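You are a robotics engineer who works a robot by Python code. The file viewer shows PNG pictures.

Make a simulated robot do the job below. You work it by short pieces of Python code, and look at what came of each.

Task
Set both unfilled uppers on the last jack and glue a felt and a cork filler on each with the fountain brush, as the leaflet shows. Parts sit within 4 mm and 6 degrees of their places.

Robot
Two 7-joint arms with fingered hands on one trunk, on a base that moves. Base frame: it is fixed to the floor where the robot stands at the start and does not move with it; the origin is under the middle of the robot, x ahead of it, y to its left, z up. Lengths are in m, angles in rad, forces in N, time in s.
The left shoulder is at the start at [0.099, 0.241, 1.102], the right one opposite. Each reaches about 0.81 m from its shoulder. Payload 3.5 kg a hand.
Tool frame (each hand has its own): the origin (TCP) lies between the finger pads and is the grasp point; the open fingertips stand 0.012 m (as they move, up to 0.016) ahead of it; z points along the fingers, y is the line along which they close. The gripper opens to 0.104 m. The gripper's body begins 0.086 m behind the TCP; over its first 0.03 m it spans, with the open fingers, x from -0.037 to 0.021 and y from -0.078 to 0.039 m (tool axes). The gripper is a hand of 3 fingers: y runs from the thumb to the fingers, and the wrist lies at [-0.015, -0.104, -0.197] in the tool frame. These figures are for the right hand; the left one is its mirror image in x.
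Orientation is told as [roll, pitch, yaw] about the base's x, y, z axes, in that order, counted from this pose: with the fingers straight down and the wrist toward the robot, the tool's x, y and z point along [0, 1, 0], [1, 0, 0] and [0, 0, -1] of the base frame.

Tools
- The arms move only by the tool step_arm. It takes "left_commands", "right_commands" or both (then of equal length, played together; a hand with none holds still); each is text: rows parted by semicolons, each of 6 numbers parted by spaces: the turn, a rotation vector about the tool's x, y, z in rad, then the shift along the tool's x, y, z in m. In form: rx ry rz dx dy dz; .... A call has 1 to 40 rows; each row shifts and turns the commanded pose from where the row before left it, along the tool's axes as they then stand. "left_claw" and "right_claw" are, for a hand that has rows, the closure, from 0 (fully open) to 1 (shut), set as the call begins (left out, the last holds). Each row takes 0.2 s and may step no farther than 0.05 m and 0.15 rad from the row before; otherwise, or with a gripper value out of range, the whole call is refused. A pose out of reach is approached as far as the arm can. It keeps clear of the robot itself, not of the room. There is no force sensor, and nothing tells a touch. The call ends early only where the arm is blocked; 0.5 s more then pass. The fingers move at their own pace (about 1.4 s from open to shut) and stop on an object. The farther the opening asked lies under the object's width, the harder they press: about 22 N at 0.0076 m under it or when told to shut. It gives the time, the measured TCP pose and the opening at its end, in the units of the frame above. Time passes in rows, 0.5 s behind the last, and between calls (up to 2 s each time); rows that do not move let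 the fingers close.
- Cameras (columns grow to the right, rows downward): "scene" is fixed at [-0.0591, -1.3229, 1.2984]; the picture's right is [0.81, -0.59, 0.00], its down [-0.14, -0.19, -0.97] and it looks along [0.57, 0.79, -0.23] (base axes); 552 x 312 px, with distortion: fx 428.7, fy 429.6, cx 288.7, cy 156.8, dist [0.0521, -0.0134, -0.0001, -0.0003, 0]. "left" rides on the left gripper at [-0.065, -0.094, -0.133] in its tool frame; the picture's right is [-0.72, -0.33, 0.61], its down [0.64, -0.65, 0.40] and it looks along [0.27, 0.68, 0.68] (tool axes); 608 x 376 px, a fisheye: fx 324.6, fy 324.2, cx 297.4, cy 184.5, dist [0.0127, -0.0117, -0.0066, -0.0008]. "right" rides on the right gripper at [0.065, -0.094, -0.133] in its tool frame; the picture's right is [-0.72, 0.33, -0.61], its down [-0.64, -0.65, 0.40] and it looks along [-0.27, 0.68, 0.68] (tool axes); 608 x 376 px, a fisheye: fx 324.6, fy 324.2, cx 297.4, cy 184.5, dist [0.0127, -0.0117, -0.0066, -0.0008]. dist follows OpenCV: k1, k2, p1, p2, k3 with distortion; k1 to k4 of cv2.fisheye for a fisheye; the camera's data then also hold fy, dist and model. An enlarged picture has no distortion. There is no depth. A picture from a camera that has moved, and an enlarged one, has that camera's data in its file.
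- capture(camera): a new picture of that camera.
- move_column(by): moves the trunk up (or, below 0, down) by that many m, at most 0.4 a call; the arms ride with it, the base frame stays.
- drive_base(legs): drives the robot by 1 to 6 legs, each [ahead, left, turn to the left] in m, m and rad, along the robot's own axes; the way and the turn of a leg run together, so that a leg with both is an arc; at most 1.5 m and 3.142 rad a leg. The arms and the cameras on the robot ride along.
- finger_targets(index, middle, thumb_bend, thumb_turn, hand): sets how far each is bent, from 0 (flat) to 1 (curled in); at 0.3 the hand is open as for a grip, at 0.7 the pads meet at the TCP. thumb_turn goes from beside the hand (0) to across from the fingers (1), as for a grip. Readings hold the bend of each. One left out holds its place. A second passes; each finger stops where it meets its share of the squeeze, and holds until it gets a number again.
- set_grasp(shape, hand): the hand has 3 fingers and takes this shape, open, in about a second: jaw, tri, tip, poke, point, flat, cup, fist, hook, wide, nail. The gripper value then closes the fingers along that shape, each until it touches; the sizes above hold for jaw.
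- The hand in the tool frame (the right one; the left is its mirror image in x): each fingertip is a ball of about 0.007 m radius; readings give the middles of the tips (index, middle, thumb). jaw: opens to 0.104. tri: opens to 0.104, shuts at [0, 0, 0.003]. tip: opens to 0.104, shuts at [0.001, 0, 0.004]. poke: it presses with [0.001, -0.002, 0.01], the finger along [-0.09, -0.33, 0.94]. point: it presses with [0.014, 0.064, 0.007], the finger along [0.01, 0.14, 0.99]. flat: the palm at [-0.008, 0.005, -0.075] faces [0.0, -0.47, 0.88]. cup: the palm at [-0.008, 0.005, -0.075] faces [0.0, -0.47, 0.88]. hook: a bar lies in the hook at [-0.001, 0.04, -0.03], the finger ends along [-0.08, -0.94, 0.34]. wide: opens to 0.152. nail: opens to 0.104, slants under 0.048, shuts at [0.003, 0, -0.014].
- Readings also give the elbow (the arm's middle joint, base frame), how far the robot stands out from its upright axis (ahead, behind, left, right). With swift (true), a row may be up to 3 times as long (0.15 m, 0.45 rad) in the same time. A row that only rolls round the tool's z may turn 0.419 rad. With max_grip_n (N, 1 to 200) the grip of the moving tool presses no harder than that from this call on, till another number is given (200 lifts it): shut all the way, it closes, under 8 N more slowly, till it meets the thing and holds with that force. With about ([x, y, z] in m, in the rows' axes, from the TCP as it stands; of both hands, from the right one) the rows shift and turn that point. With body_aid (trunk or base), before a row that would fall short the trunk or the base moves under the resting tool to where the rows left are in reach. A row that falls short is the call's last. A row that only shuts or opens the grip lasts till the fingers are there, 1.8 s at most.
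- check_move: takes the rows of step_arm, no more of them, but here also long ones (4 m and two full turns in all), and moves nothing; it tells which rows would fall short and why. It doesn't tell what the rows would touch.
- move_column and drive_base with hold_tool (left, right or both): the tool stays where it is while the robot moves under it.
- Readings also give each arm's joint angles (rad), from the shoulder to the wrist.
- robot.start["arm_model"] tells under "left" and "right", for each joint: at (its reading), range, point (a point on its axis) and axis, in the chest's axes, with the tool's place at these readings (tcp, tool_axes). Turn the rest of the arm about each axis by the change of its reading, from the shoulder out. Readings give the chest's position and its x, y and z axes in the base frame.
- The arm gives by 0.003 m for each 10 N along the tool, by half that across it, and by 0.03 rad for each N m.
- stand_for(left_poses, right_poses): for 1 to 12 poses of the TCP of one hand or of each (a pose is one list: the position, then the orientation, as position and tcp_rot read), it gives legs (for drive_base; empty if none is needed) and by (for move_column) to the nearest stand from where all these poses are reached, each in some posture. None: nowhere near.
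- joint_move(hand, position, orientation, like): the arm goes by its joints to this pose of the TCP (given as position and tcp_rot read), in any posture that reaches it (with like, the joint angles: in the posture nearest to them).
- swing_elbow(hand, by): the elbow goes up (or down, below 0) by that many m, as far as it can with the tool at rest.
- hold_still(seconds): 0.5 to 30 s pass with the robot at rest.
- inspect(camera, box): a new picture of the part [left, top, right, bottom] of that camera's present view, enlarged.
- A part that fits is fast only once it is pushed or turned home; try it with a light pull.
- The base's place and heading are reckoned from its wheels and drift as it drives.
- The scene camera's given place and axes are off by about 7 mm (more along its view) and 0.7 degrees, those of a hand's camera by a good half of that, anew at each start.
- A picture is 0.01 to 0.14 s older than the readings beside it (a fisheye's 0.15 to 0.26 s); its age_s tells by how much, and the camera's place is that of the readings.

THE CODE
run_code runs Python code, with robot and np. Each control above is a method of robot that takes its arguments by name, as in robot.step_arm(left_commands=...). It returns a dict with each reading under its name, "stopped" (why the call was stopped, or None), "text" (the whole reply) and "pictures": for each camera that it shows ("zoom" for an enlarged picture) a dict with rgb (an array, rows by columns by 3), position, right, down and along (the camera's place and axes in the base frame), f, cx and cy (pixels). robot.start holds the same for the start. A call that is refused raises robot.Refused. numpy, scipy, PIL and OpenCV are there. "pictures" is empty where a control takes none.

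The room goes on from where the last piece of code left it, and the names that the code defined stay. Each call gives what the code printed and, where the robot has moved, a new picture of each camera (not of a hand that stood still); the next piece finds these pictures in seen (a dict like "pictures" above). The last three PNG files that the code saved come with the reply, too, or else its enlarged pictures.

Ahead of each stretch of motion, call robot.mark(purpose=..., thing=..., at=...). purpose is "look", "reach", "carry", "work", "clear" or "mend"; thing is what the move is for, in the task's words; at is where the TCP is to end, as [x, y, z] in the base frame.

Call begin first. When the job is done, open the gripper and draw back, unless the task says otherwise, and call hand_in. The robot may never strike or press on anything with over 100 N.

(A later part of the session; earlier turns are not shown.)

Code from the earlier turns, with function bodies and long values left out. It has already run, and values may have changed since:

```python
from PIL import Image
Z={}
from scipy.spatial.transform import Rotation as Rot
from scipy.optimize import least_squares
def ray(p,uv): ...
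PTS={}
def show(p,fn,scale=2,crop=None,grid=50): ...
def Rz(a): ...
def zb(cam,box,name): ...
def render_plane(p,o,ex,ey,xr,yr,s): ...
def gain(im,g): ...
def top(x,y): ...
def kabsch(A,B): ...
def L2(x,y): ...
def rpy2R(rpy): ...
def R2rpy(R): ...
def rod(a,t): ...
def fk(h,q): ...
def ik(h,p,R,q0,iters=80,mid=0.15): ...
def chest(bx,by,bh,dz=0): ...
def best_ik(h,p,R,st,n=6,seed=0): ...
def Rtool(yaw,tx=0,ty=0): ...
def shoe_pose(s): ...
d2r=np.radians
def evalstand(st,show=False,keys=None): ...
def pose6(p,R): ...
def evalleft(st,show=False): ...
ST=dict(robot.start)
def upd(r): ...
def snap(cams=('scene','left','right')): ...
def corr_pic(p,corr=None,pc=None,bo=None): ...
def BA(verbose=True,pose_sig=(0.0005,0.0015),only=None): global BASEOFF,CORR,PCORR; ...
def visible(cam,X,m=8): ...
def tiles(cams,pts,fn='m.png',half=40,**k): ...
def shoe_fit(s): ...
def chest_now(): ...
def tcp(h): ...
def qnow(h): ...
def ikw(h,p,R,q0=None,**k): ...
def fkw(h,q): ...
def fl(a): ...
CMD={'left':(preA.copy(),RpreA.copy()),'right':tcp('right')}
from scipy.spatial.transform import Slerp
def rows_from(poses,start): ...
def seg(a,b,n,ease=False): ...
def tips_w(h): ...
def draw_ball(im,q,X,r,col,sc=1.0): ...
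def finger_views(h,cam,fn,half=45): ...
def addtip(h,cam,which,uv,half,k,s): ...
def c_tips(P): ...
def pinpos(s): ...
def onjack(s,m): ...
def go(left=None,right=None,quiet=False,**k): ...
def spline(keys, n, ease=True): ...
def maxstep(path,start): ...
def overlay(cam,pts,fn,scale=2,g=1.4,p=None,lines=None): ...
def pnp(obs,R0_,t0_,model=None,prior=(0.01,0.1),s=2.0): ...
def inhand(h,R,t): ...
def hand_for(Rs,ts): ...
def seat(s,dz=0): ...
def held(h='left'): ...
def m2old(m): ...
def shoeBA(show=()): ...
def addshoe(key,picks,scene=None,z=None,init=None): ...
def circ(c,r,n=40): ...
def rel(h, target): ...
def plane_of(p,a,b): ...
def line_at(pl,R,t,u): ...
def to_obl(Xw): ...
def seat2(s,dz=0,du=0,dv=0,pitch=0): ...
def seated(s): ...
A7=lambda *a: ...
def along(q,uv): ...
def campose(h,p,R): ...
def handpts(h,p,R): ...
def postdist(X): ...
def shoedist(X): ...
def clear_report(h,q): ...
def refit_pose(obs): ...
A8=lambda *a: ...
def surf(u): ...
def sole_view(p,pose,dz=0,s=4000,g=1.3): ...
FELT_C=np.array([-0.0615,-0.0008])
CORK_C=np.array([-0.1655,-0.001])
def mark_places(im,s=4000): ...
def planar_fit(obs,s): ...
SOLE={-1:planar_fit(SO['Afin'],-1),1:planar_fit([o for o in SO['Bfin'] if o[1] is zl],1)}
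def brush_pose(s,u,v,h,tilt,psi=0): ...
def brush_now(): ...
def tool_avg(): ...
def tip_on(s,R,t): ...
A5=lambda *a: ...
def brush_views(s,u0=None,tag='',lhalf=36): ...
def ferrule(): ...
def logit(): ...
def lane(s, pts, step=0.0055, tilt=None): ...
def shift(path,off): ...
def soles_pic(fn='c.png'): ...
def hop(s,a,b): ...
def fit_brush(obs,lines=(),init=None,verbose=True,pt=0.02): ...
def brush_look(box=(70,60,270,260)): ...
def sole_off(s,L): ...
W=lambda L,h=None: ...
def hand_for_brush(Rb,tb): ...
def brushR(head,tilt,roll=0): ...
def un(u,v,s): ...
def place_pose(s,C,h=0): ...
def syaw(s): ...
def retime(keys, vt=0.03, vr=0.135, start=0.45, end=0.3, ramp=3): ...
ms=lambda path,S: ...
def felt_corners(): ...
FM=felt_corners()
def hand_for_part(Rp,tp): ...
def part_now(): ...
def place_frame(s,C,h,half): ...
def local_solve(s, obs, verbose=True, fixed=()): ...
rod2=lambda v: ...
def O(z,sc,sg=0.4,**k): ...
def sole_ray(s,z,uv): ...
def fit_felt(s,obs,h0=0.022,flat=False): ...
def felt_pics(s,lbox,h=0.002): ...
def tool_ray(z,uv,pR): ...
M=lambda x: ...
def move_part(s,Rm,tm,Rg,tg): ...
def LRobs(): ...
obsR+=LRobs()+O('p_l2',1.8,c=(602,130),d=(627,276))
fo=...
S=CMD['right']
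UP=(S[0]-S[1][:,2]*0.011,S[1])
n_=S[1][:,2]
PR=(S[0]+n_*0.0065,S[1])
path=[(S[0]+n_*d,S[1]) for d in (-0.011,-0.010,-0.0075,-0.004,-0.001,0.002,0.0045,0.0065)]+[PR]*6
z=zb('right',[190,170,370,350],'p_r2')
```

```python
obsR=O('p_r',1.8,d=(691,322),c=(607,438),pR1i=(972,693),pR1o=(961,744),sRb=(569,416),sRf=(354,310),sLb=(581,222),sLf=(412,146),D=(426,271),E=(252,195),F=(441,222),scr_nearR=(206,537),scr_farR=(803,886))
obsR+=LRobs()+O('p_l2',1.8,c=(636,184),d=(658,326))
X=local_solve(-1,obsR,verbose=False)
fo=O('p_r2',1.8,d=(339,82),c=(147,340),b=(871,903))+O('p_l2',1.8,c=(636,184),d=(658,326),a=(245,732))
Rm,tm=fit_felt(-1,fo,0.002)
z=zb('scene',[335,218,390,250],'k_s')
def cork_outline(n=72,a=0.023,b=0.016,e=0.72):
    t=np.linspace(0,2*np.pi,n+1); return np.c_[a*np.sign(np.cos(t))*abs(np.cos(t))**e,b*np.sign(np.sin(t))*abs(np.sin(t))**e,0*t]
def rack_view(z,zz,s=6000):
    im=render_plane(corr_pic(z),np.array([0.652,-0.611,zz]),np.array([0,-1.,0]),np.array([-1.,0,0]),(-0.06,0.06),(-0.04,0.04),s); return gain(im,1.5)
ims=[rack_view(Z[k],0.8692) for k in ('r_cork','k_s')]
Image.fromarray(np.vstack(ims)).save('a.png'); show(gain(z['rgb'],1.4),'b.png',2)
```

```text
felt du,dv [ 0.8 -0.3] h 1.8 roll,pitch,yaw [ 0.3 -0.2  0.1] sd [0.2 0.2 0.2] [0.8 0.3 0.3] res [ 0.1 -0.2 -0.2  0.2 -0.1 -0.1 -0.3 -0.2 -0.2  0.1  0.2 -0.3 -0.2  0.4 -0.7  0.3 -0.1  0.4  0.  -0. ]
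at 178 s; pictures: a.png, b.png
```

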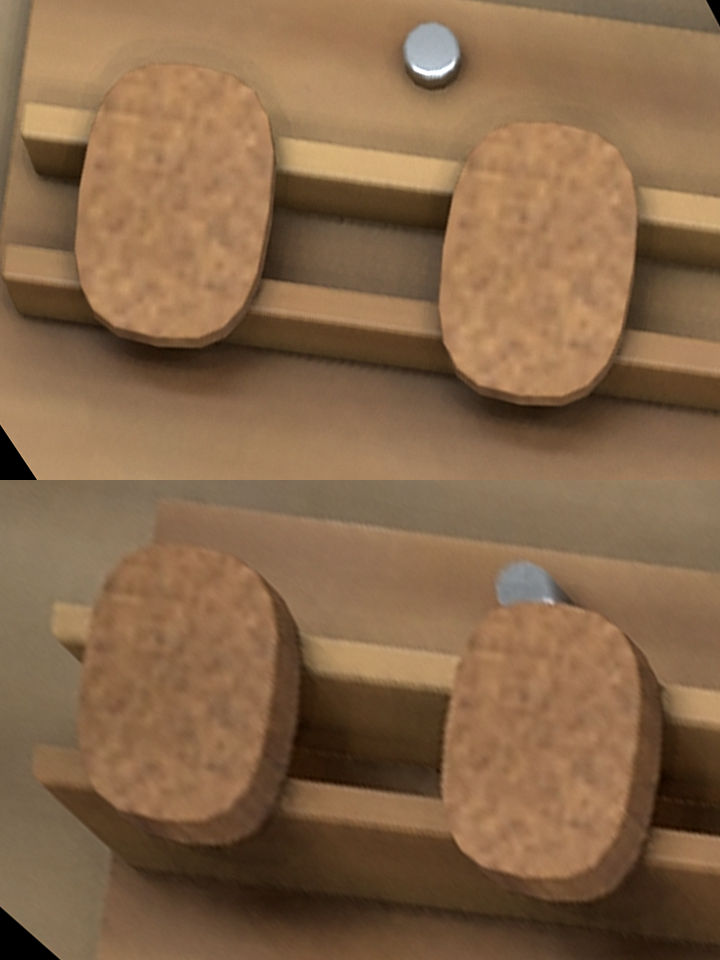

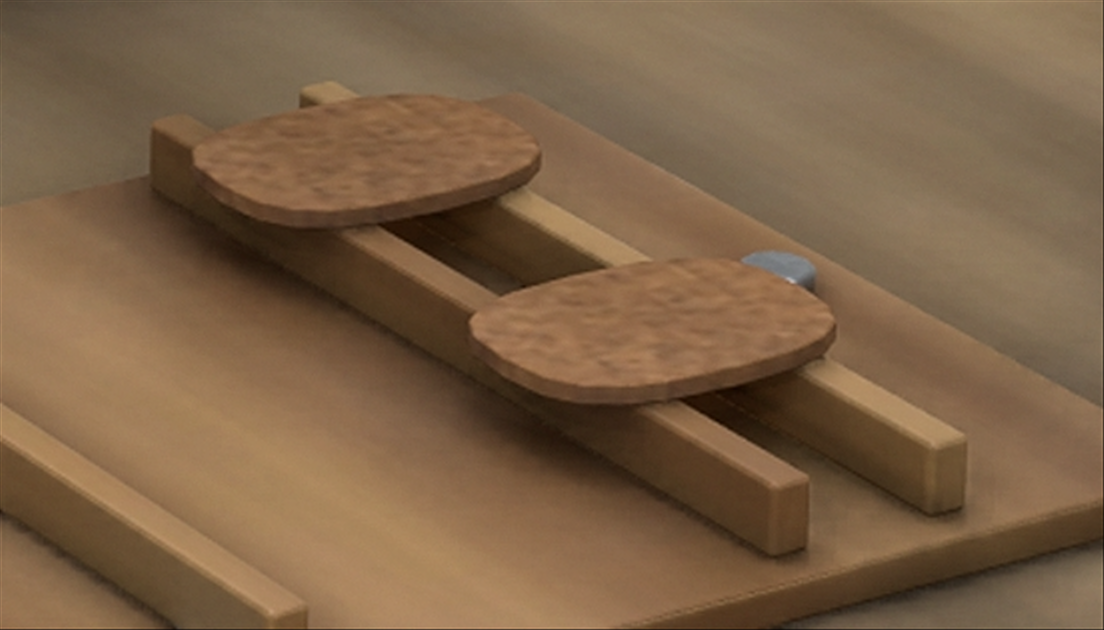

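```python
def se_dist(P,a,b,n):
    f=(abs(P[:,0]/a)**n+abs(P[:,1]/b)**n)**(1/n); r=np.linalg.norm(P,axis=1); return r*(1-1/f)
def fit_se(px,free=True):
    px=np.array(px,float); W=np.c_[0.652-(px[:,1]/6000-0.04),-0.611-(px[:,0]/6000-0.06)]
    def f(x): return se_dist((W-x[:2])@Rz(x[2])[:2,:2],*x[3:])*1000
    sol=least_squares(f,[*W.mean(0),-0.1,0.023,0.016,2.7],x_scale=[1e-3,1e-3,0.02,1e-3,1e-3,0.1]); x=sol.x; print(x[:2],np.degrees(x[2]),x[3:],np.abs(sol.fun).max()); return x
k1_=fit_se([(140,66),(175,63),(210,67),(240,79),(259,97),(270,130),(274,175),(268,225),(257,275),(243,308),(222,330),(190,339),(150,336),(118,326),(95,306),(80,275),(76,235),(79,180),(88,130),(101,95),(118,76)])
k2_=fit_se([(505,124),(540,122),(575,126),(605,138),(624,157),(634,190),(637,235),(631,285),(621,335),(606,368),(585,389),(553,397),(513,394),(481,385),(458,364),(444,333),(440,292),(443,238),(452,188),(466,153),(483,134)])
CT=0.003
KPH_R=np.array([[0,1,0],[1,0,0],[0,0,-1.]]); KPH_t=np.array([-0.002,-0.0003,0.0037])
PH_R,PH_t=KPH_R,KPH_t
K1=(Rz(k1_[2]),np.array([*k1_[:2],0.8677])); K2=(Rz(k2_[2]),np.array([*k2_[:2],0.8677]))
q=qnow('right')
for nm,T in [('k1',hand_for_part(*K1)),('pL',hand_for_part(*place_frame(1,CORK_C,0.007,0.02))),('k2',hand_for_part(*K2)),('pR',hand_for_part(*place_frame(-1,CORK_C,0.007,0.02))),('pRhi',hand_for_part(*place_frame(-1,CORK_C,0.04,0.02)))]:
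    q,err,mg,P=ikw('right',*T,q); print(nm,np.degrees(R2rpy(T[1])).round(1),np.round(q,2),np.round(err,4),np.round(mg,2),clear_report('right',q))
```

```text
[ 0.6587 -0.58  ] -5.45681569658901 [0.0229 0.016  2.8436] 0.36455404478761805
[ 0.6489 -0.6407] -5.473395769832684 [0.0228 0.016  2.8911] 0.25857900107847315
k1 [ 0.   0.  -5.5] [ 1.57  0.96 -1.42  1.98  0.89 -1.25  1.06] 0.0 0.53 tcp [ 0.659 -0.578  0.871] elbow [ 0.35 -0.78  1.07] post 0.135 shoes 0.027
pL [ 0.  -9.7 -7.9] [ 2.36  0.12 -1.64  1.98  1.31 -1.58  1.88] 0.0 0.42 tcp [ 0.585 -0.293  1.044] elbow [ 0.45 -0.57  1.27] post 0.268 shoes 0.000
k2 [ 0.   0.  -5.5] [ 1.58  1.12 -1.42  1.96  0.97 -1.13  0.91] 0.0 0.55 tcp [ 0.649 -0.639  0.871] elbow [ 0.31 -0.8   1.07] post 0.084 shoes 0.089
pR [ 0.  -9.7 -7.2] [ 2.32  0.54 -1.61  2.3   1.26 -1.59  1.75] 0.0 0.21 tcp [ 0.57  -0.41   1.044] elbow [ 0.41 -0.69  1.24] post 0.220 shoes -0.000
pRhi [ 0.  -9.7 -7.2] [ 2.38  0.55 -1.56  2.24  1.35 -1.6   1.68] 0.0 0.27 tcp [ 0.57  -0.41   1.077] elbow [ 0.4  -0.69  1.25] post 0.236 shoes 0.018
at 178 s; pictures: none, as the robot has not moved
```

```python
S=CMD['right']; GK=hand_for_part(*K1); GK=(np.array([*GK[0][:2],0.8712]),GK[1])
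sl=Slerp([0,1],Rot.from_matrix([S[1],GK[1]])); M=lambda x:sl(x).as_matrix()
PG=(GK[0]+[0,0,0.022],GK[1])
keys=[S,(S[0]-S[1][:,2]*0.025,S[1]),(np.array([0.675,-0.49,1.068]),M(0.12)),(np.array([0.668,-0.565,1.035]),M(0.42)),(np.array([0.662,-0.59,0.965]),M(0.78)),(GK[0]+[0,-0.002,0.045],M(0.98)),PG]
path=retime(keys,vt=0.03,vr=0.135,start=0.35,end=0.15,ramp=3)+[PG,PG]
print(len(path),ms(path,S),[round(float((p[0]-S[0])@-S[1][:,2]),4) for p in path[:3]]); print(robot.check_move(right_commands=rows_from(path,S))['text'])
q=qnow('right')
for p,R in path[::2]+[GK]:
    q,err,mg,P=ikw('right',p,R,q); cam=p+R@[0.065,-0.094,-0.133]; print(np.round(q,2),round(mg,2),clear_report('right',q),'cam',cam.round(3),shoedist(cam).round(3))
z=zb('scene',[200,30,290,110],'lh'); show(gain(z['rgb'],1.4),'a.png',1.4)
```

```text
20 (np.float64(0.028009610693978785), np.float64(0.1261154142218733)) [0.0098, 0.0256, 0.0343]
every row is in reach
right fingertips at the last pose, as now bent (base frame): [[0.658, -0.57, 0.89], [0.66, -0.59, 0.89], [0.663, -0.58, 0.892]]
[ 1.85  0.3  -1.18  0.91  2.03 -1.7  -0.77] 0.31 tcp [ 0.675 -0.426  1.039] elbow [ 0.48 -0.63  1.13] post 0.144 shoes 0.008 cam [ 0.635 -0.518  1.183] [0.155]
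[ 1.9   0.33 -1.18  0.88  2.04 -1.73 -0.75] 0.28 tcp [ 0.677 -0.447  1.063] elbow [ 0.47 -0.63  1.15] post 0.141 shoes 0.009 cam [ 0.632 -0.535  1.208] [0.184]
[ 1.9   0.52 -1.18  1.05  2.02 -1.66 -0.61] 0.35 tcp [ 0.674 -0.501  1.067] elbow [ 0.45 -0.69  1.15] post 0.114 shoes 0.012 cam [ 0.61  -0.575  1.213] [0.209]
[ 1.86  0.71 -1.18  1.27  1.93 -1.53 -0.41] 0.47 tcp [ 0.67  -0.546  1.051] elbow [ 0.41 -0.73  1.13] post 0.095 shoes 0.018 cam [ 0.587 -0.597  1.196] [0.211]
[ 1.81  0.85 -1.19  1.48  1.79 -1.4  -0.16] 0.61 tcp [ 0.667 -0.571  1.026] elbow [ 0.38 -0.76  1.12] post 0.090 shoes 0.049 cam [ 0.57  -0.595  1.171] [0.193]
[ 1.75  0.96 -1.22  1.67  1.59 -1.29  0.13] 0.72 tcp [ 0.664 -0.585  0.995] elbow [ 0.36 -0.78  1.11] post 0.087 shoes 0.073 cam [ 0.562 -0.579  1.137] [0.16]
[ 1.7   1.   -1.26  1.84  1.35 -1.24  0.49] 0.68 tcp [ 0.662 -0.59   0.963] elbow [ 0.35 -0.79  1.1 ] post 0.096 shoes 0.087 cam [ 0.561 -0.553  1.101] [0.12]
[ 1.67  0.98 -1.34  1.96  1.08 -1.29  0.9 ] 0.55 tcp [ 0.659 -0.582  0.929] elbow [ 0.35 -0.78  1.09] post 0.126 shoes 0.045 cam [ 0.568 -0.517  1.064] [0.07]
[ 1.6   0.96 -1.36  1.99  0.95 -1.3   1.02] 0.52 tcp [ 0.659 -0.578  0.897] elbow [ 0.35 -0.78  1.07] post 0.134 shoes 0.028 cam [ 0.571 -0.505  1.03 ] [0.053]
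[ 1.59  0.96 -1.36  1.99  0.94 -1.3   1.03] 0.52 tcp [ 0.659 -0.578  0.893] elbow [ 0.36 -0.78  1.07] post 0.135 shoes 0.027 cam [ 0.572 -0.504  1.026] [0.052]
[ 1.51  0.95 -1.35  1.98  0.88 -1.27  1.04] 0.53 tcp [ 0.659 -0.578  0.871] elbow [ 0.35 -0.78  1.06] post 0.135 shoes 0.027 cam [ 0.572 -0.504  1.004] [0.052]
at 178 s; pictures: scene, a.png
```

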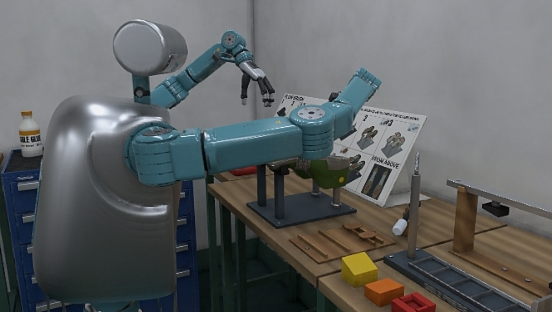

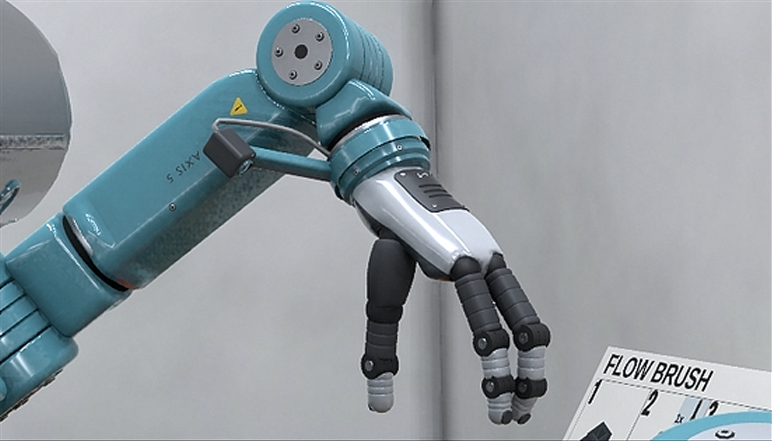

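```python
keys=[S,(S[0]-S[1][:,2]*0.025,S[1]),(np.array([0.675,-0.49,1.070]),M(0.12)),(np.array([0.668,-0.565,1.037]),M(0.42)),(np.array([0.662,-0.59,0.967]),M(0.78)),(GK[0]+[0,-0.002,0.048],M(0.98)),(GK[0]+[0,0,0.02],GK[1]),GK]
path=retime(keys,vt=0.03,vr=0.135,start=0.35,end=0.12,ramp=4)+[GK,GK]
print(len(path),ms(path,S),[round(float((p[0]-S[0])@-S[1][:,2]),4) for p in path[:3]])
robot.mark(purpose='reach',thing='cork filler',at=[round(float(x),4) for x in GK[0]])
go(right=path[:2],quiet=True)
go(right=path[2:],right_claw=0.39)
snap()
print(tips_w('right'))
z=zb('right',[190,160,400,370],'g_r'); 
overlay('right',{},'a.png',scale=1.6,p=z,lines=[cork_outline()@K1[0].T+K1[1]+[0,0,0.0014]])
z=zb('scene',[325,205,390,250],'g_s'); show(gain(z['rgb'],1.4),'b.png',1.8)
soles_pic()
```

```text
21 (np.float64(0.028268528799476292), np.float64(0.13204495673894973)) [0.0103, 0.0253, 0.0346]
right t 182.3 at [ 0.6598 -0.5803  0.8709] err mm [ 0.6 -2.2 -0.3] rot deg [-0.12 -0.05  0.07] open 0.0632 q [1.801, 0.97, -1.686, 1.998, 0.939, -1.15, 1.15] elbow [0.3584, -0.7821, 1.0966]
[[ 0.6983 -0.5774  0.8657]
 [ 0.6973 -0.5948  0.8667]
 [ 0.6194 -0.5762  0.8676]]
at 182 s; pictures: scene, right, a.png, b.png, c.png
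```

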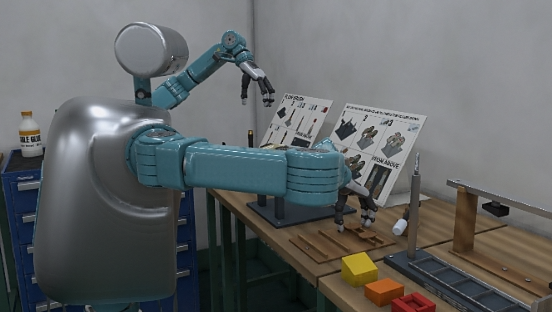

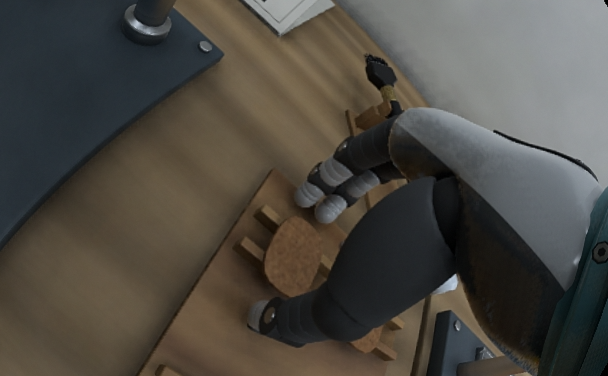

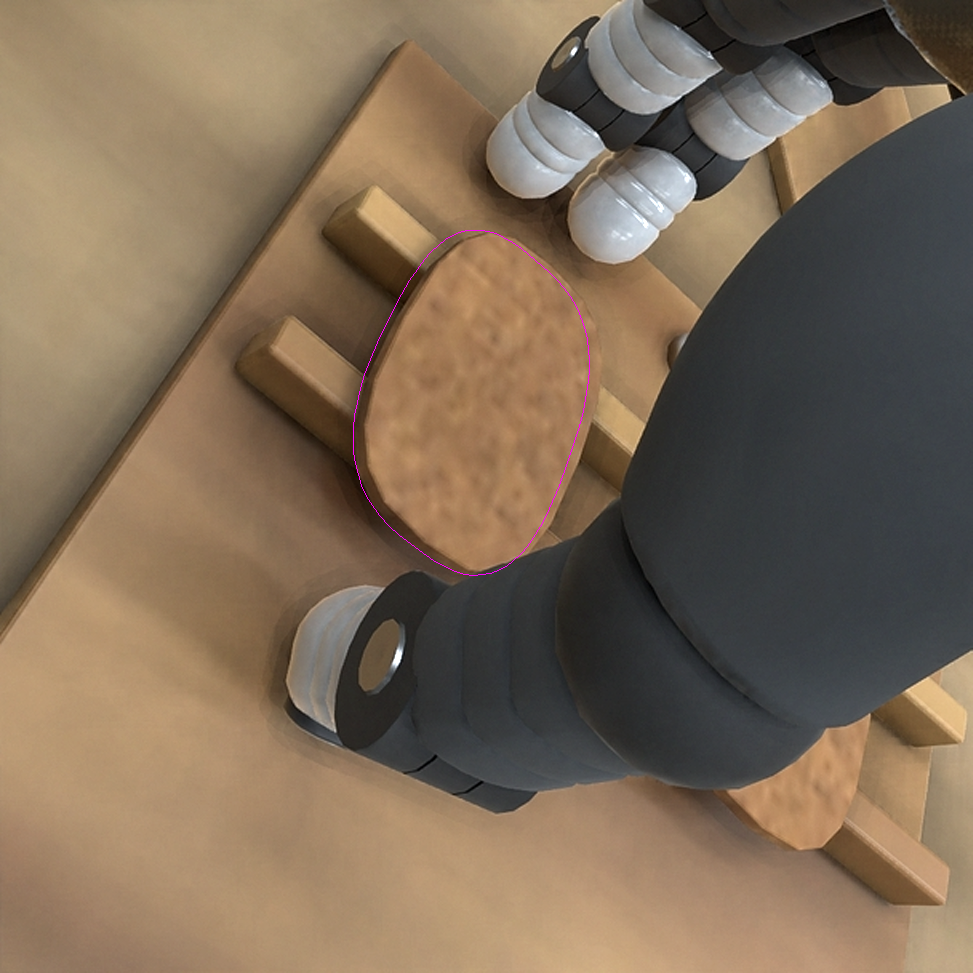

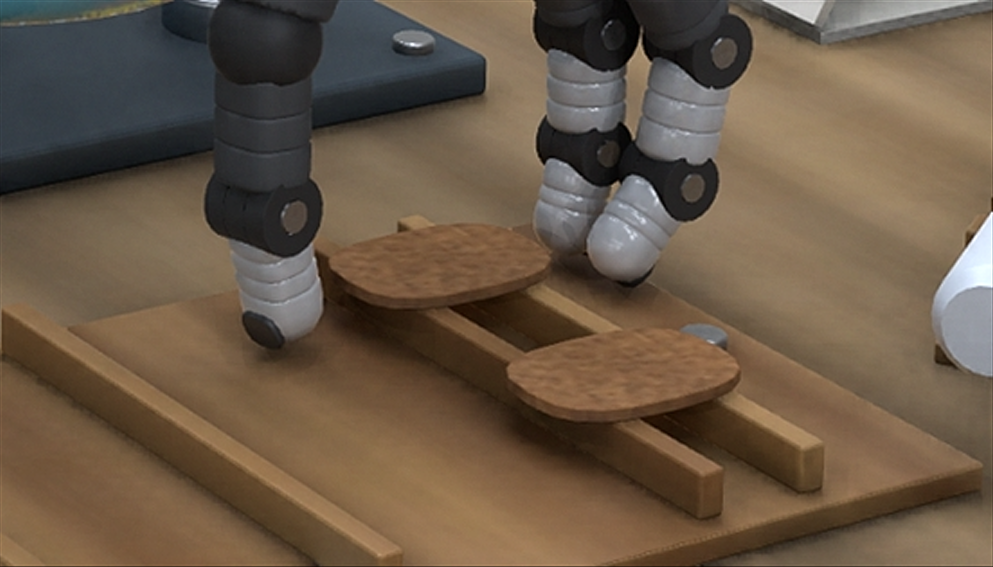

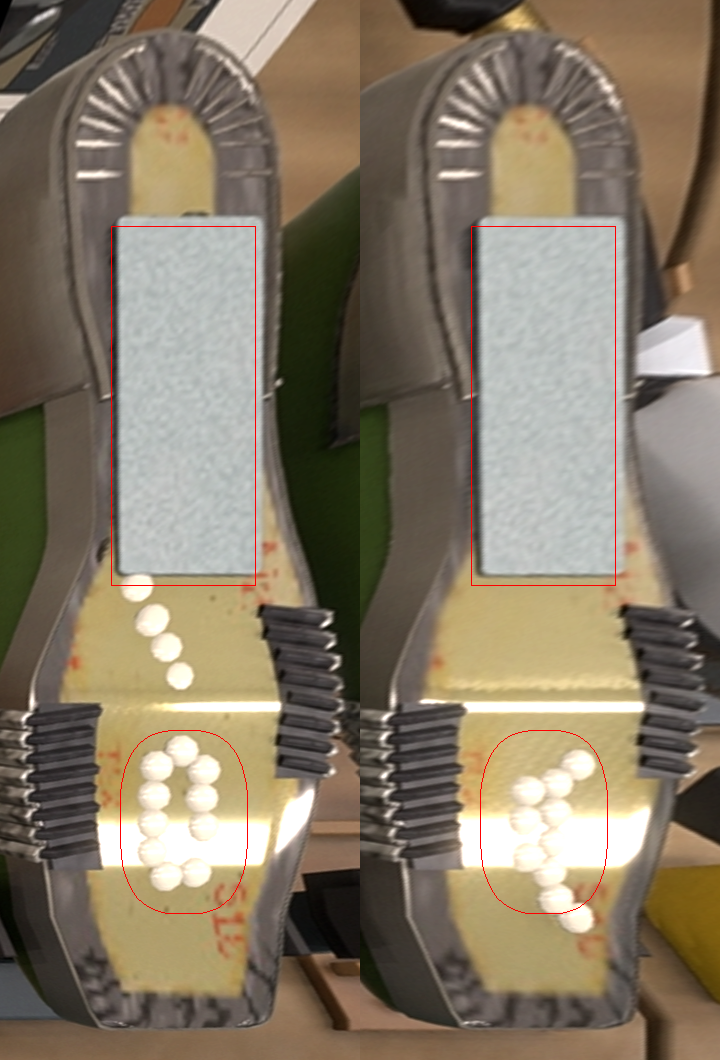

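```python
go(right=[GK],right_claw=1.0,max_grip_n=6)
print(ST['right_fingertips'])
snap(('scene','right'))
z=zb('right',[190,160,400,370],'g_r'); show(gain(z['rgb'],1.5),'a.png',1.6)
z=zb('scene',[325,205,390,250],'g_s'); show(gain(z['rgb'],1.4),'b.png',1.8)
```

```text
right t 183.8 at [ 0.6597 -0.5804  0.8711] err mm [ 0.5 -2.3 -0.1] rot deg [-0.12 -0.05  0.07] open 0.0409 q [1.801, 0.97, -1.686, 2.0, 0.939, -1.15, 1.15] elbow [0.3584, -0.7821, 1.0966]
[[0.0063, 0.0265, 0.0048], [-0.0108, 0.026, 0.0038], [-0.0002, -0.0293, 0.0036]]
at 184 s; pictures: scene, right, a.png, b.png
```

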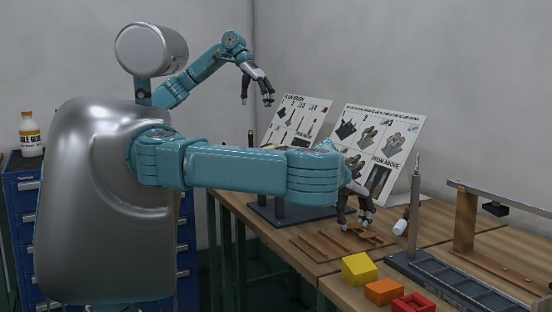

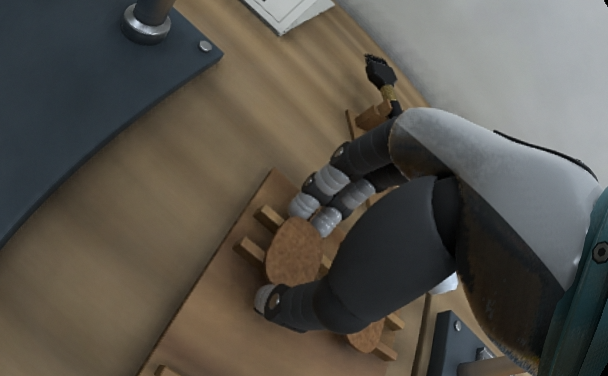

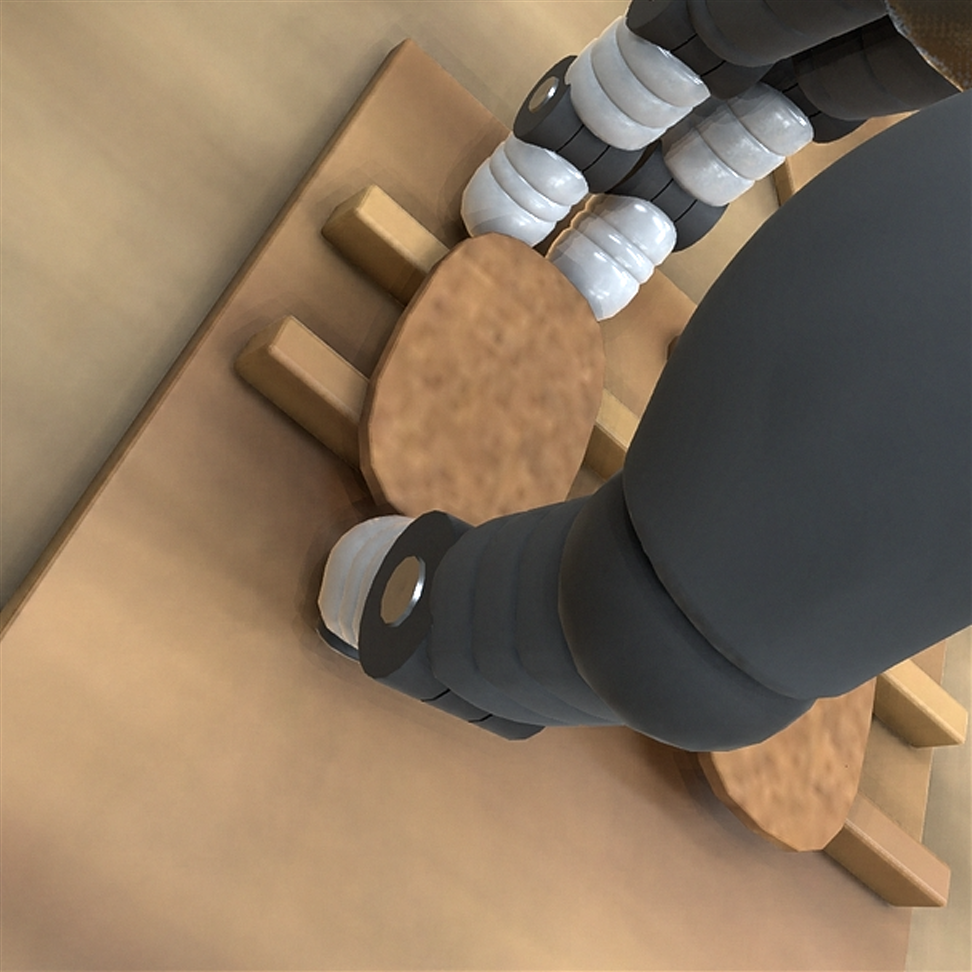

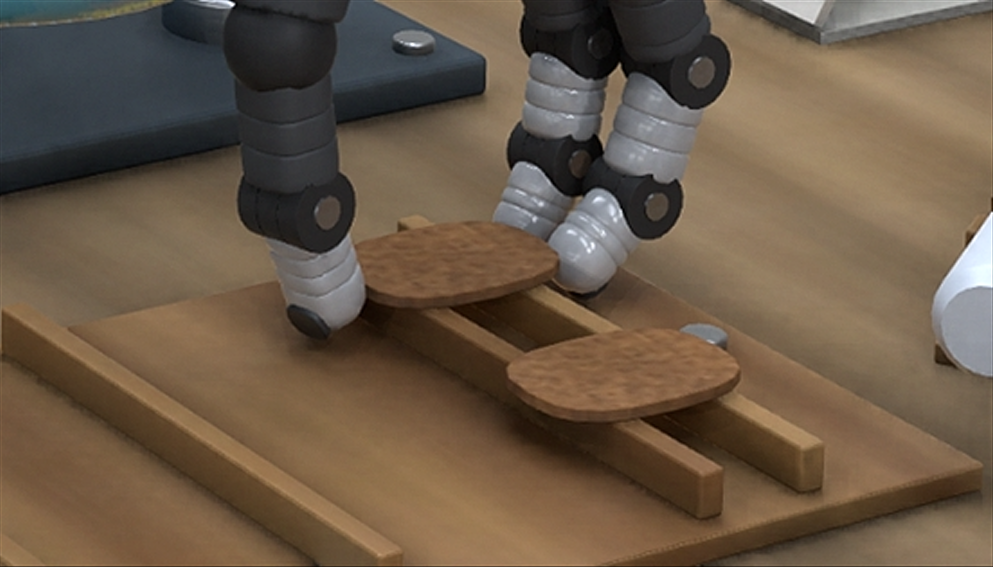

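```python
def cork_inhand(z,px,sc,ztop=0.0021):
    pR=tcp('right'); W=[]
    for uv in px:
        o,d=tool_ray(z,un(*uv,sc),pR); W.append((o+d*(ztop-o[2])/d[2])[:2])
    W=np.array(W)
    sol=least_squares(lambda x:se_dist((W-x[:2])@Rz(x[2])[:2,:2],0.0229,0.016,2.86)*1000,[0,0,np.pi/2],x_scale=[1e-3,1e-3,0.02]); x=sol.x
    print('in hand',(x[:2]*1000).round(1),np.degrees(x[2]).round(1),np.abs(sol.fun).max().round(1))
    return Rz(x[2])@np.diag([1,-1,-1.]),np.array([x[0],x[1],ztop+0.0014])
PH_R,PH_t=cork_inhand(Z['g_r'],[(494,233),(468,239),(438,268),(408,315),(380,375),(368,430),(374,472),(395,509),(522,242),(552,263),(580,291),(597,320),(605,360),(599,410),(582,465),(566,499)],1.6)
print(PH_R.round(2))
S=CMD['right']; PRE=hand_for_part(*place_frame(1,CORK_C,0.0145,0.02))
sl=Slerp([0,1],Rot.from_matrix([S[1],PRE[1]])); M=lambda x:sl(x).as_matrix()
keys=[S,(S[0]+[0,0,0.04],S[1]),(np.array([0.655,-0.572,0.99]),M(0.1)),(np.array([0.635,-0.515,1.072]),M(0.4)),(np.array([0.600,-0.39,1.088]),M(0.8)),(np.array([0.586,-0.31,1.075]),M(0.98)),(PRE[0]+[0,-0.001,0.008],PRE[1]),PRE]
path=retime(keys,vt=0.03,start=0.15,end=0.12,ramp=3)+[PRE,PRE]
print(len(path),ms(path,S)); print(robot.check_move(right_commands=rows_from(path,S))['text'])
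q=qnow('right')
for p,R in path[::2]:
    q,err,mg,P=ikw('right',p,R,q); print(np.round(q,2),round(mg,2),clear_report('right',q))
```

```text
in hand [-2.1  0.6] 92.8 0.2
[[-0.05  1.    0.  ]
 [ 1.    0.05  0.  ]
 [ 0.    0.   -1.  ]]
22 (np.float64(0.02845313321854768), np.float64(0.017799686061189764))
every row is in reach
right fingertips at the last pose, as now bent (base frame): [[0.612, -0.289, 1.05], [0.61, -0.306, 1.051], [0.556, -0.29, 1.042]]
[ 1.6   0.97 -1.42  2.    0.91 -1.26  1.06] 0.51 tcp [ 0.659 -0.578  0.875] elbow [ 0.36 -0.78  1.07] post 0.134 shoes 0.027
[ 1.66  0.97 -1.38  2.    0.99 -1.32  1.03] 0.51 tcp [ 0.659 -0.578  0.908] elbow [ 0.36 -0.78  1.08] post 0.134 shoes 0.027
[ 1.83  0.96 -1.4   2.    1.12 -1.39  1.02] 0.51 tcp [ 0.657 -0.575  0.965] elbow [ 0.36 -0.78  1.11] post 0.142 shoes 0.051
[ 2.    0.93 -1.43  1.99  1.23 -1.45  1.03] 0.52 tcp [ 0.651 -0.562  1.02 ] elbow [ 0.36 -0.77  1.15] post 0.167 shoes 0.083
[ 2.15  0.85 -1.46  2.    1.31 -1.51  1.12] 0.5 tcp [ 0.64  -0.529  1.064] elbow [ 0.37 -0.76  1.18] post 0.195 shoes 0.056
[ 2.25  0.73 -1.5   2.05  1.34 -1.54  1.29] 0.46 tcp [ 0.623 -0.478  1.081] elbow [ 0.39 -0.73  1.21] post 0.212 shoes 0.032
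[ 2.33  0.57 -1.53  2.07  1.36 -1.57  1.46] 0.44 tcp [ 0.608 -0.423  1.087] elbow [ 0.41 -0.69  1.24] post 0.219 shoes 0.030
[ 2.38  0.4  -1.55  2.05  1.37 -1.58  1.61] 0.43 tcp [ 0.596 -0.368  1.087] elbow [ 0.42 -0.65  1.26] post 0.236 shoes 0.029
[ 2.41  0.21 -1.57  1.99  1.37 -1.58  1.74] 0.42 tcp [ 0.586 -0.313  1.076] elbow [ 0.44 -0.59  1.27] post 0.260 shoes 0.017
[ 2.38  0.14 -1.61  1.99  1.33 -1.58  1.81] 0.43 tcp [ 0.584 -0.293  1.054] elbow [ 0.45 -0.57  1.27] post 0.264 shoes 0.001
[ 2.38  0.14 -1.61  1.99  1.32 -1.57  1.82] 0.43 tcp [ 0.584 -0.292  1.051] elbow [ 0.45 -0.57  1.26] post 0.263 shoes 0.001
at 184 s; pictures: scene
```

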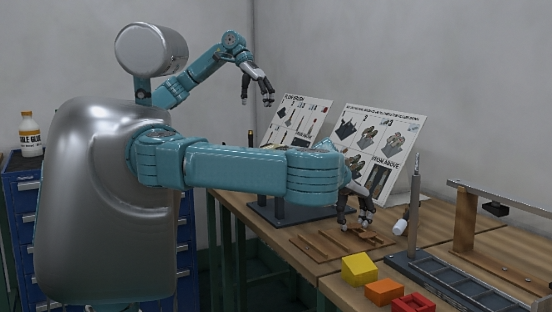

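```python
robot.mark(purpose='carry',thing='cork filler',at=[round(float(x),4) for x in hand_for_part(*place_frame(1,CORK_C,0.007,0.02))[0]])
go(right=path[:4])
if ST['right_opening']>0.037:
    go(right=path[4:])
snap()
print(ST['right_fingertips'])
def cork_pics(s,lbox,h):
    Rq,tq=place_frame(s,CORK_C,h,0.02); L=[cork_outline()@Rq.T+tq]
    z=zb('right',[170,130,420,376],'p_r'); overlay('right',{},'a.png',scale=1.8,p=z,lines=L)
    z=zb('left',lbox,'p_l2'); overlay('left',{},'b.png',scale=1.8,p=z,lines=L)
cork_pics(1,[340,35,440,135],0.016)
z=zb('scene',[250,120,320,170],'p_s'); show(gain(z['rgb'],1.4),'c.png',1.6)
```

```text
right t 185.1 at [ 0.6579 -0.5765  0.9354] err mm [-0.7  0.8 -1.2] rot deg [-0.1   0.09 -0.05] open 0.0403 q [1.908, 0.97, -1.595, 2.007, 1.096, -1.267, 1.077] elbow [0.3581, -0.7832, 1.1201]
right t 188.8 at [ 0.5844 -0.2902  1.0495] err mm [ 0.   2.2 -1.2] rot deg [-0.13  0.15 -0.  ] open 0.0399 q [2.243, 0.129, -1.517, 1.988, 1.236, -1.693, 1.785] elbow [0.4627, -0.5722, 1.2342]
[[0.0062, 0.0265, 0.0039], [-0.0108, 0.026, 0.0038], [-0.0012, -0.029, 0.0034]]
at 189 s; pictures: scene, right, a.png, b.png, c.png
```

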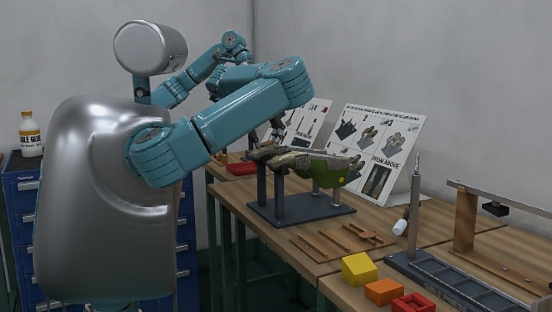

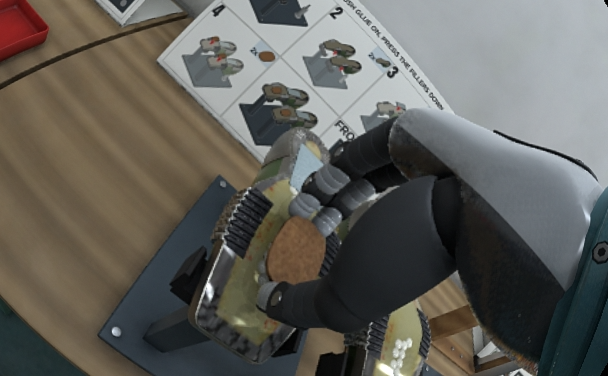

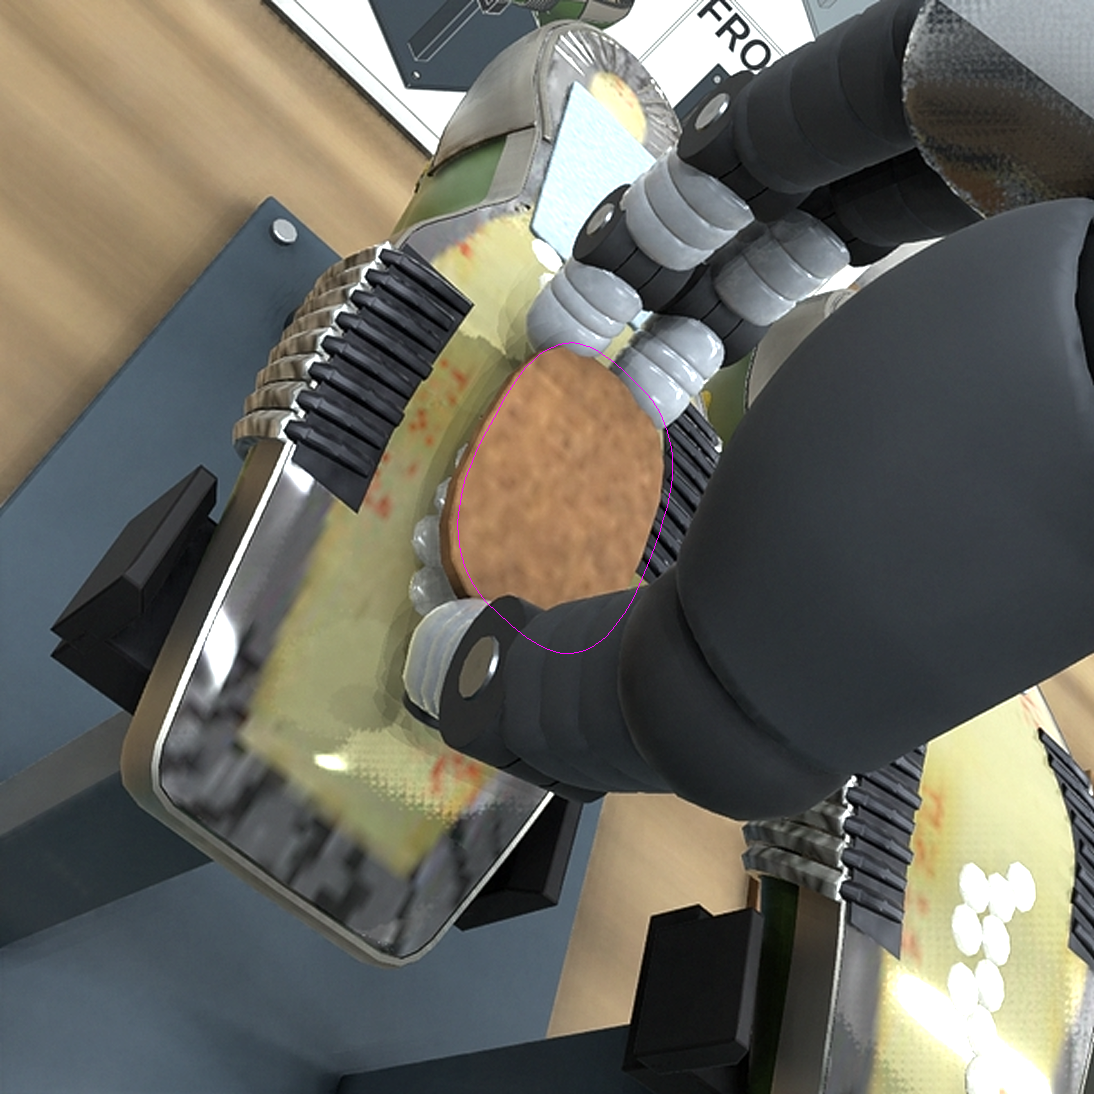

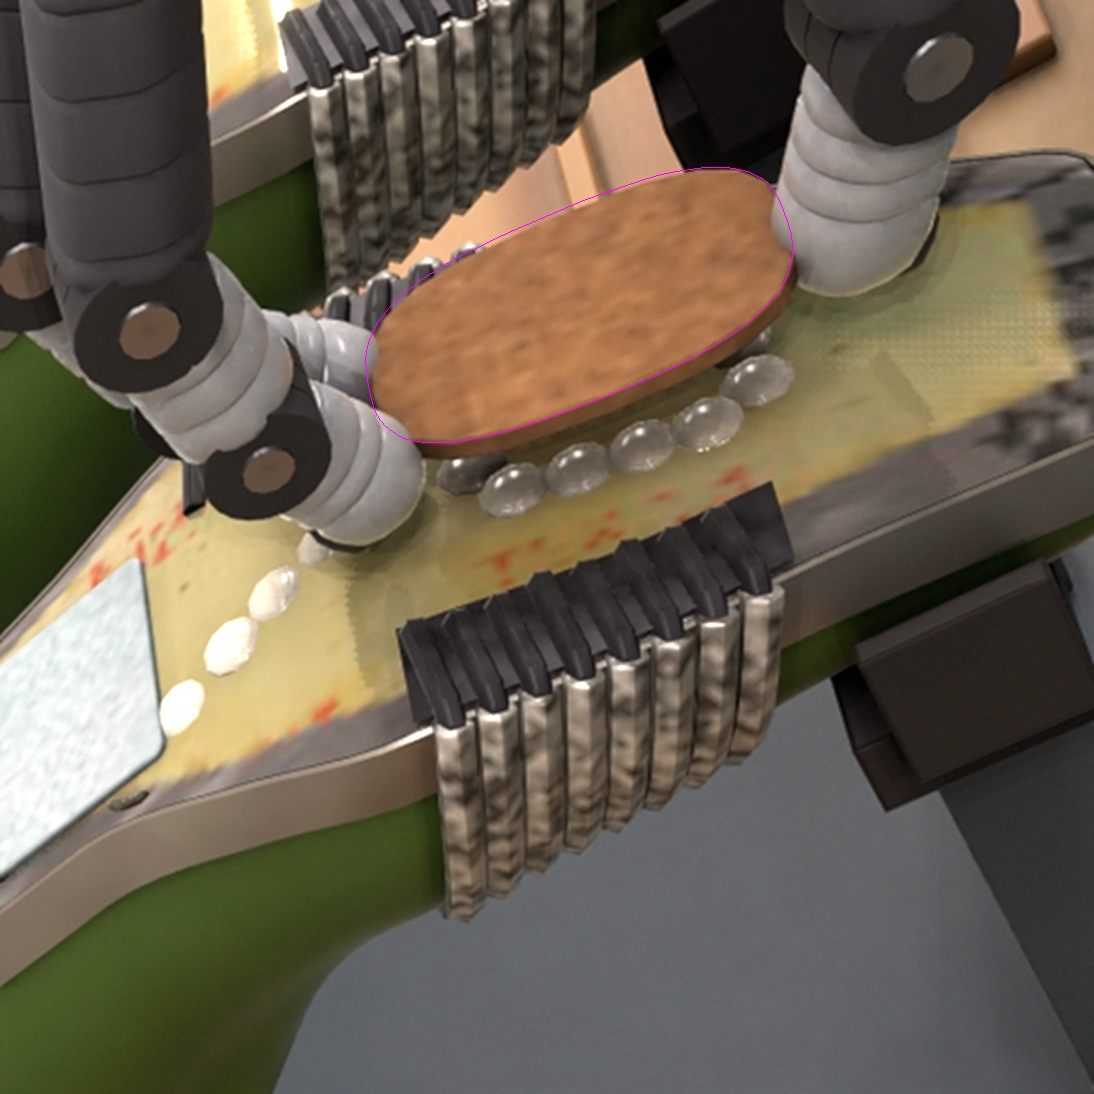

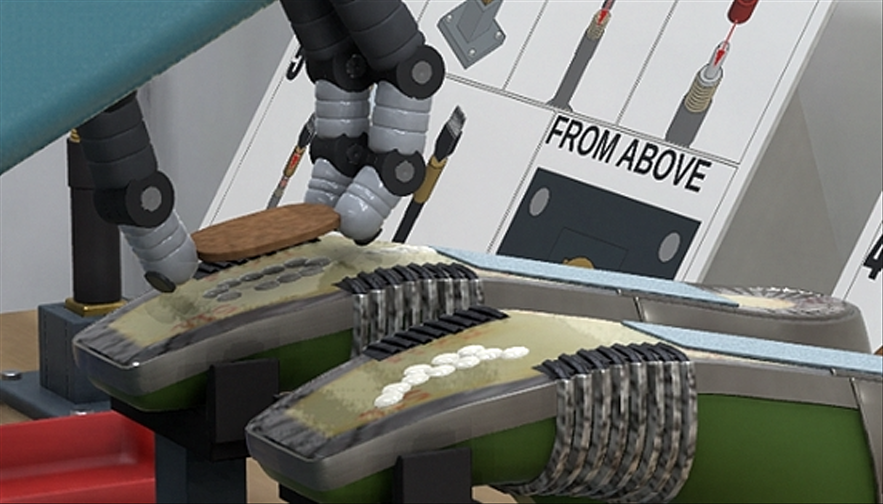

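```python
KP={s:{'sLb':(-0.1367,0.0205,0.1722),'sLf':(-0.1779,0.019,0.1646),'sRb':(-0.1125,-0.0195,0.1694),'sRf':(-0.1553,-0.0237,0.1689)} for s in (1,-1)}
KP[1].update(A=(-0.1297,-0.0001,0.1715),B=(-0.1225,0.003,0.1706),C=(-0.1158,0.0067,0.1697),scr_nearL=(-0.2066,0.0342,-0.004))
KP[-1].update(D=(-0.1522,-0.0091,0.1695),E=(-0.1903,-0.0103,0.162),F=(-0.1587,0.0033,0.1684))
Rq=rod([0,1,0],np.arctan2(surf(FELT_C[0]-0.044)-surf(FELT_C[0]+0.044),0.088))
for s,du,dv in ((1,0.0008,-0.0013),(-1,0.0008,-0.0003)):
    for k,v in FM.items(): KP[s]['f'+k]=Rq@v+[FELT_C[0]+du,FELT_C[1]+dv,surf(FELT_C[0]+du)+0.002]
for s in (1,-1):
    for k in ('scr_farL','scr_farR','scr_nearR'): KP[s][k]=SOLE[s][0].T@(PTS[k]-SOLE[s][1])
def fit_cork(s,ties,edge,h0,flat=False,verbose=True):
    R_,t_=SOLE[s]; cams=sorted({o[1]['cam'] for o in ties+edge}); nc=len(cams)
    def pre(L):
        out=[]
        for n,z,uv,sg in L:
            q=corr_pic(z); out.append((n,cams.index(z['cam']),R_.T@(q['position']-t_),R_.T@ray(q,uv)[0],sg))
        return out
    Tq,Eq=pre(ties),pre(edge)
    Rc=rod([0,1,0],np.arctan2(surf(CORK_C[0]-0.02)-surf(CORK_C[0]+0.02),0.04)); t0=np.array([*CORK_C,surf(CORK_C[0])+h0])
    OL=cork_outline(240,0.0229,0.016,2/2.86)
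    def f(x):
        C=x[6:].reshape(-1,6); Rk=[rod2(k[3:]) for k in C]; R=Rc@rod2(x[3:6]); t=t0+x[:3]; r=[]
        for n,c,o,d,sg in Tq: r+=list(np.cross(np.array(KP[s][n])-o-C[c,:3],Rk[c]@d)/((0.0008 if n.startswith('scr') else sg*1e-3)))
        for n,c,o,d,sg in Eq:
            o2=R.T@(o+C[c,:3]-t); d2=R.T@(Rk[c]@d); zz=-0.0028 if n=='bot' else 0
            P=o2+d2*(zz-o2[2])/d2[2]; dist=se_dist(P[None,:2],0.0229,0.016,2.86)[0]
            g=np.sign(P[:2])*np.abs(P[:2]/[0.0229,0.016])**1.86/[0.0229,0.016]; g/=np.linalg.norm(g)
            tg=np.array([-g[1],g[0],0]); nn=np.cross(tg,d2); nn/=np.linalg.norm(nn)
            r.append(dist*abs(nn[:2]@g)*abs(g@P[:2])/np.linalg.norm(P[:2])/(sg*1e-3))
        for k in C: r+=list(k[:3]/0.0015)+list(k[3:]/0.004)
        r+=list(x[3:5]/(0.02 if flat else 0.1))
        if flat: r.append((t[2]-surf(t[0])-h0)/0.0007)
        return np.array(r)
    sol=least_squares(f,np.zeros(6+6*nc),x_scale=1e-3); x=sol.x; R=Rc@rod2(x[3:6]); t=t0+x[:3]
    sd=np.sqrt(np.diag(np.linalg.inv(sol.jac.T@sol.jac)))
    print('cork du,dv',(x[:2]*1000).round(1),'h',round((t[2]-surf(t[0]))*1000,1),'roll,pitch,yaw',np.degrees(x[3:6]).round(1),'sd',(sd[:3]*1000).round(1),np.degrees(sd[3:6]).round(1),'max res',np.abs(sol.fun).max().round(1))
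    if verbose:
        for c,k in zip(cams,x[6:].reshape(-1,6)): print(' ',c,(k*1000).round(1))
    return R,t
def E(z,sc,px,sg=0.3,n='top'): return [(n,Z[z],un(*uv,sc),sg) for uv in px]
ties=O('p_r',1.8,sLb=(473,303),sLf=(358,513),fd=(530,231),fa=(575,78),scr_farL=(284,232))+O('p_l2',1.8,sLb=(396,629),sLf=(772,482),sRb=(184,516),fc=(138,554),fd=(165,754),B=(273,594),C=(231,646))+O('p_s',1.6,0.6,sRf=(335,285),fb=(744,303))
RPX=[(561,347),(538,352),(511,379),(485,421),(461,476),(450,523),(455,561),(474,594),(587,355),(615,374),(640,399),(658,426),(665,462),(660,507),(646,555),(634,586)]
edge=E('p_r',1.8,RPX)+E('p_l2',1.8,[(700,169),(740,171),(765,183),(650,181),(580,208),(510,239),(440,274),(398,303),(377,336),(369,372),(377,403),(430,443),(490,434),(560,412),(640,382),(720,342),(770,304),(792,268)])
edge+=E('p_s',1.6,[(200,230),(240,216),(290,205),(322,204),(337,213)],0.5)+E('p_s',1.6,[(205,260),(245,259),(290,247),(325,233)],0.5,'bot')
Rm,tm=fit_cork(1,ties,edge,0.016)
```

```text
cork du,dv [-1.1 -0.2] h 17.3 roll,pitch,yaw [ 1.1  0.7 -0.6] sd [0.2 0.3 0.3] [0.4 0.4 0.9] max res 2.5
  left [-0.1  0.2  0.5 -2.1 -2.1 -4.3]
  right [ 0.  -0.9  1.7  3.9 -1.2 -3.5]
  scene [ 0.2  0.1  0.   2.2  2.9 -0.7]
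at 189 s; pictures: none, as the robot has not moved
```

```python
Rc=rod([0,1,0],np.arctan2(surf(CORK_C[0]-0.02)-surf(CORK_C[0]+0.02),0.04))
T=move_part(1,Rm,tm,Rc@rod([1,0,0],d2r(0.4))@rod([0,1,0],d2r(0.3)),np.array([CORK_C[0]+0.0002,CORK_C[1],surf(CORK_C[0])+0.0092]))
print(T[0]-CMD['right'][0])
go(right=seg(CMD['right'],T,3,'out')+[T,T])
snap()
print(ST['right_fingertips'])
cork_pics(1,[340,35,440,135],0.0092)
z=zb('scene',[250,120,320,170],'p_s'); show(gain(z['rgb'],1.4),'c.png',1.6)
```

```text
[ 0.0013  0.0001 -0.0079]
right t 190.1 at [ 0.5859 -0.2929  1.0454] err mm [ 0.3 -0.6  2.6] rot deg [ 0.   -0.24  0.01] open 0.0397 q [2.234, 0.127, -1.532, 2.0, 1.211, -1.691, 1.787] elbow [0.4676, -0.5737, 1.2358]
[[0.0062, 0.0265, 0.0039], [-0.0108, 0.026, 0.0038], [-0.0012, -0.029, 0.0034]]
at 190 s; pictures: scene, right, a.png, b.png, c.png
```

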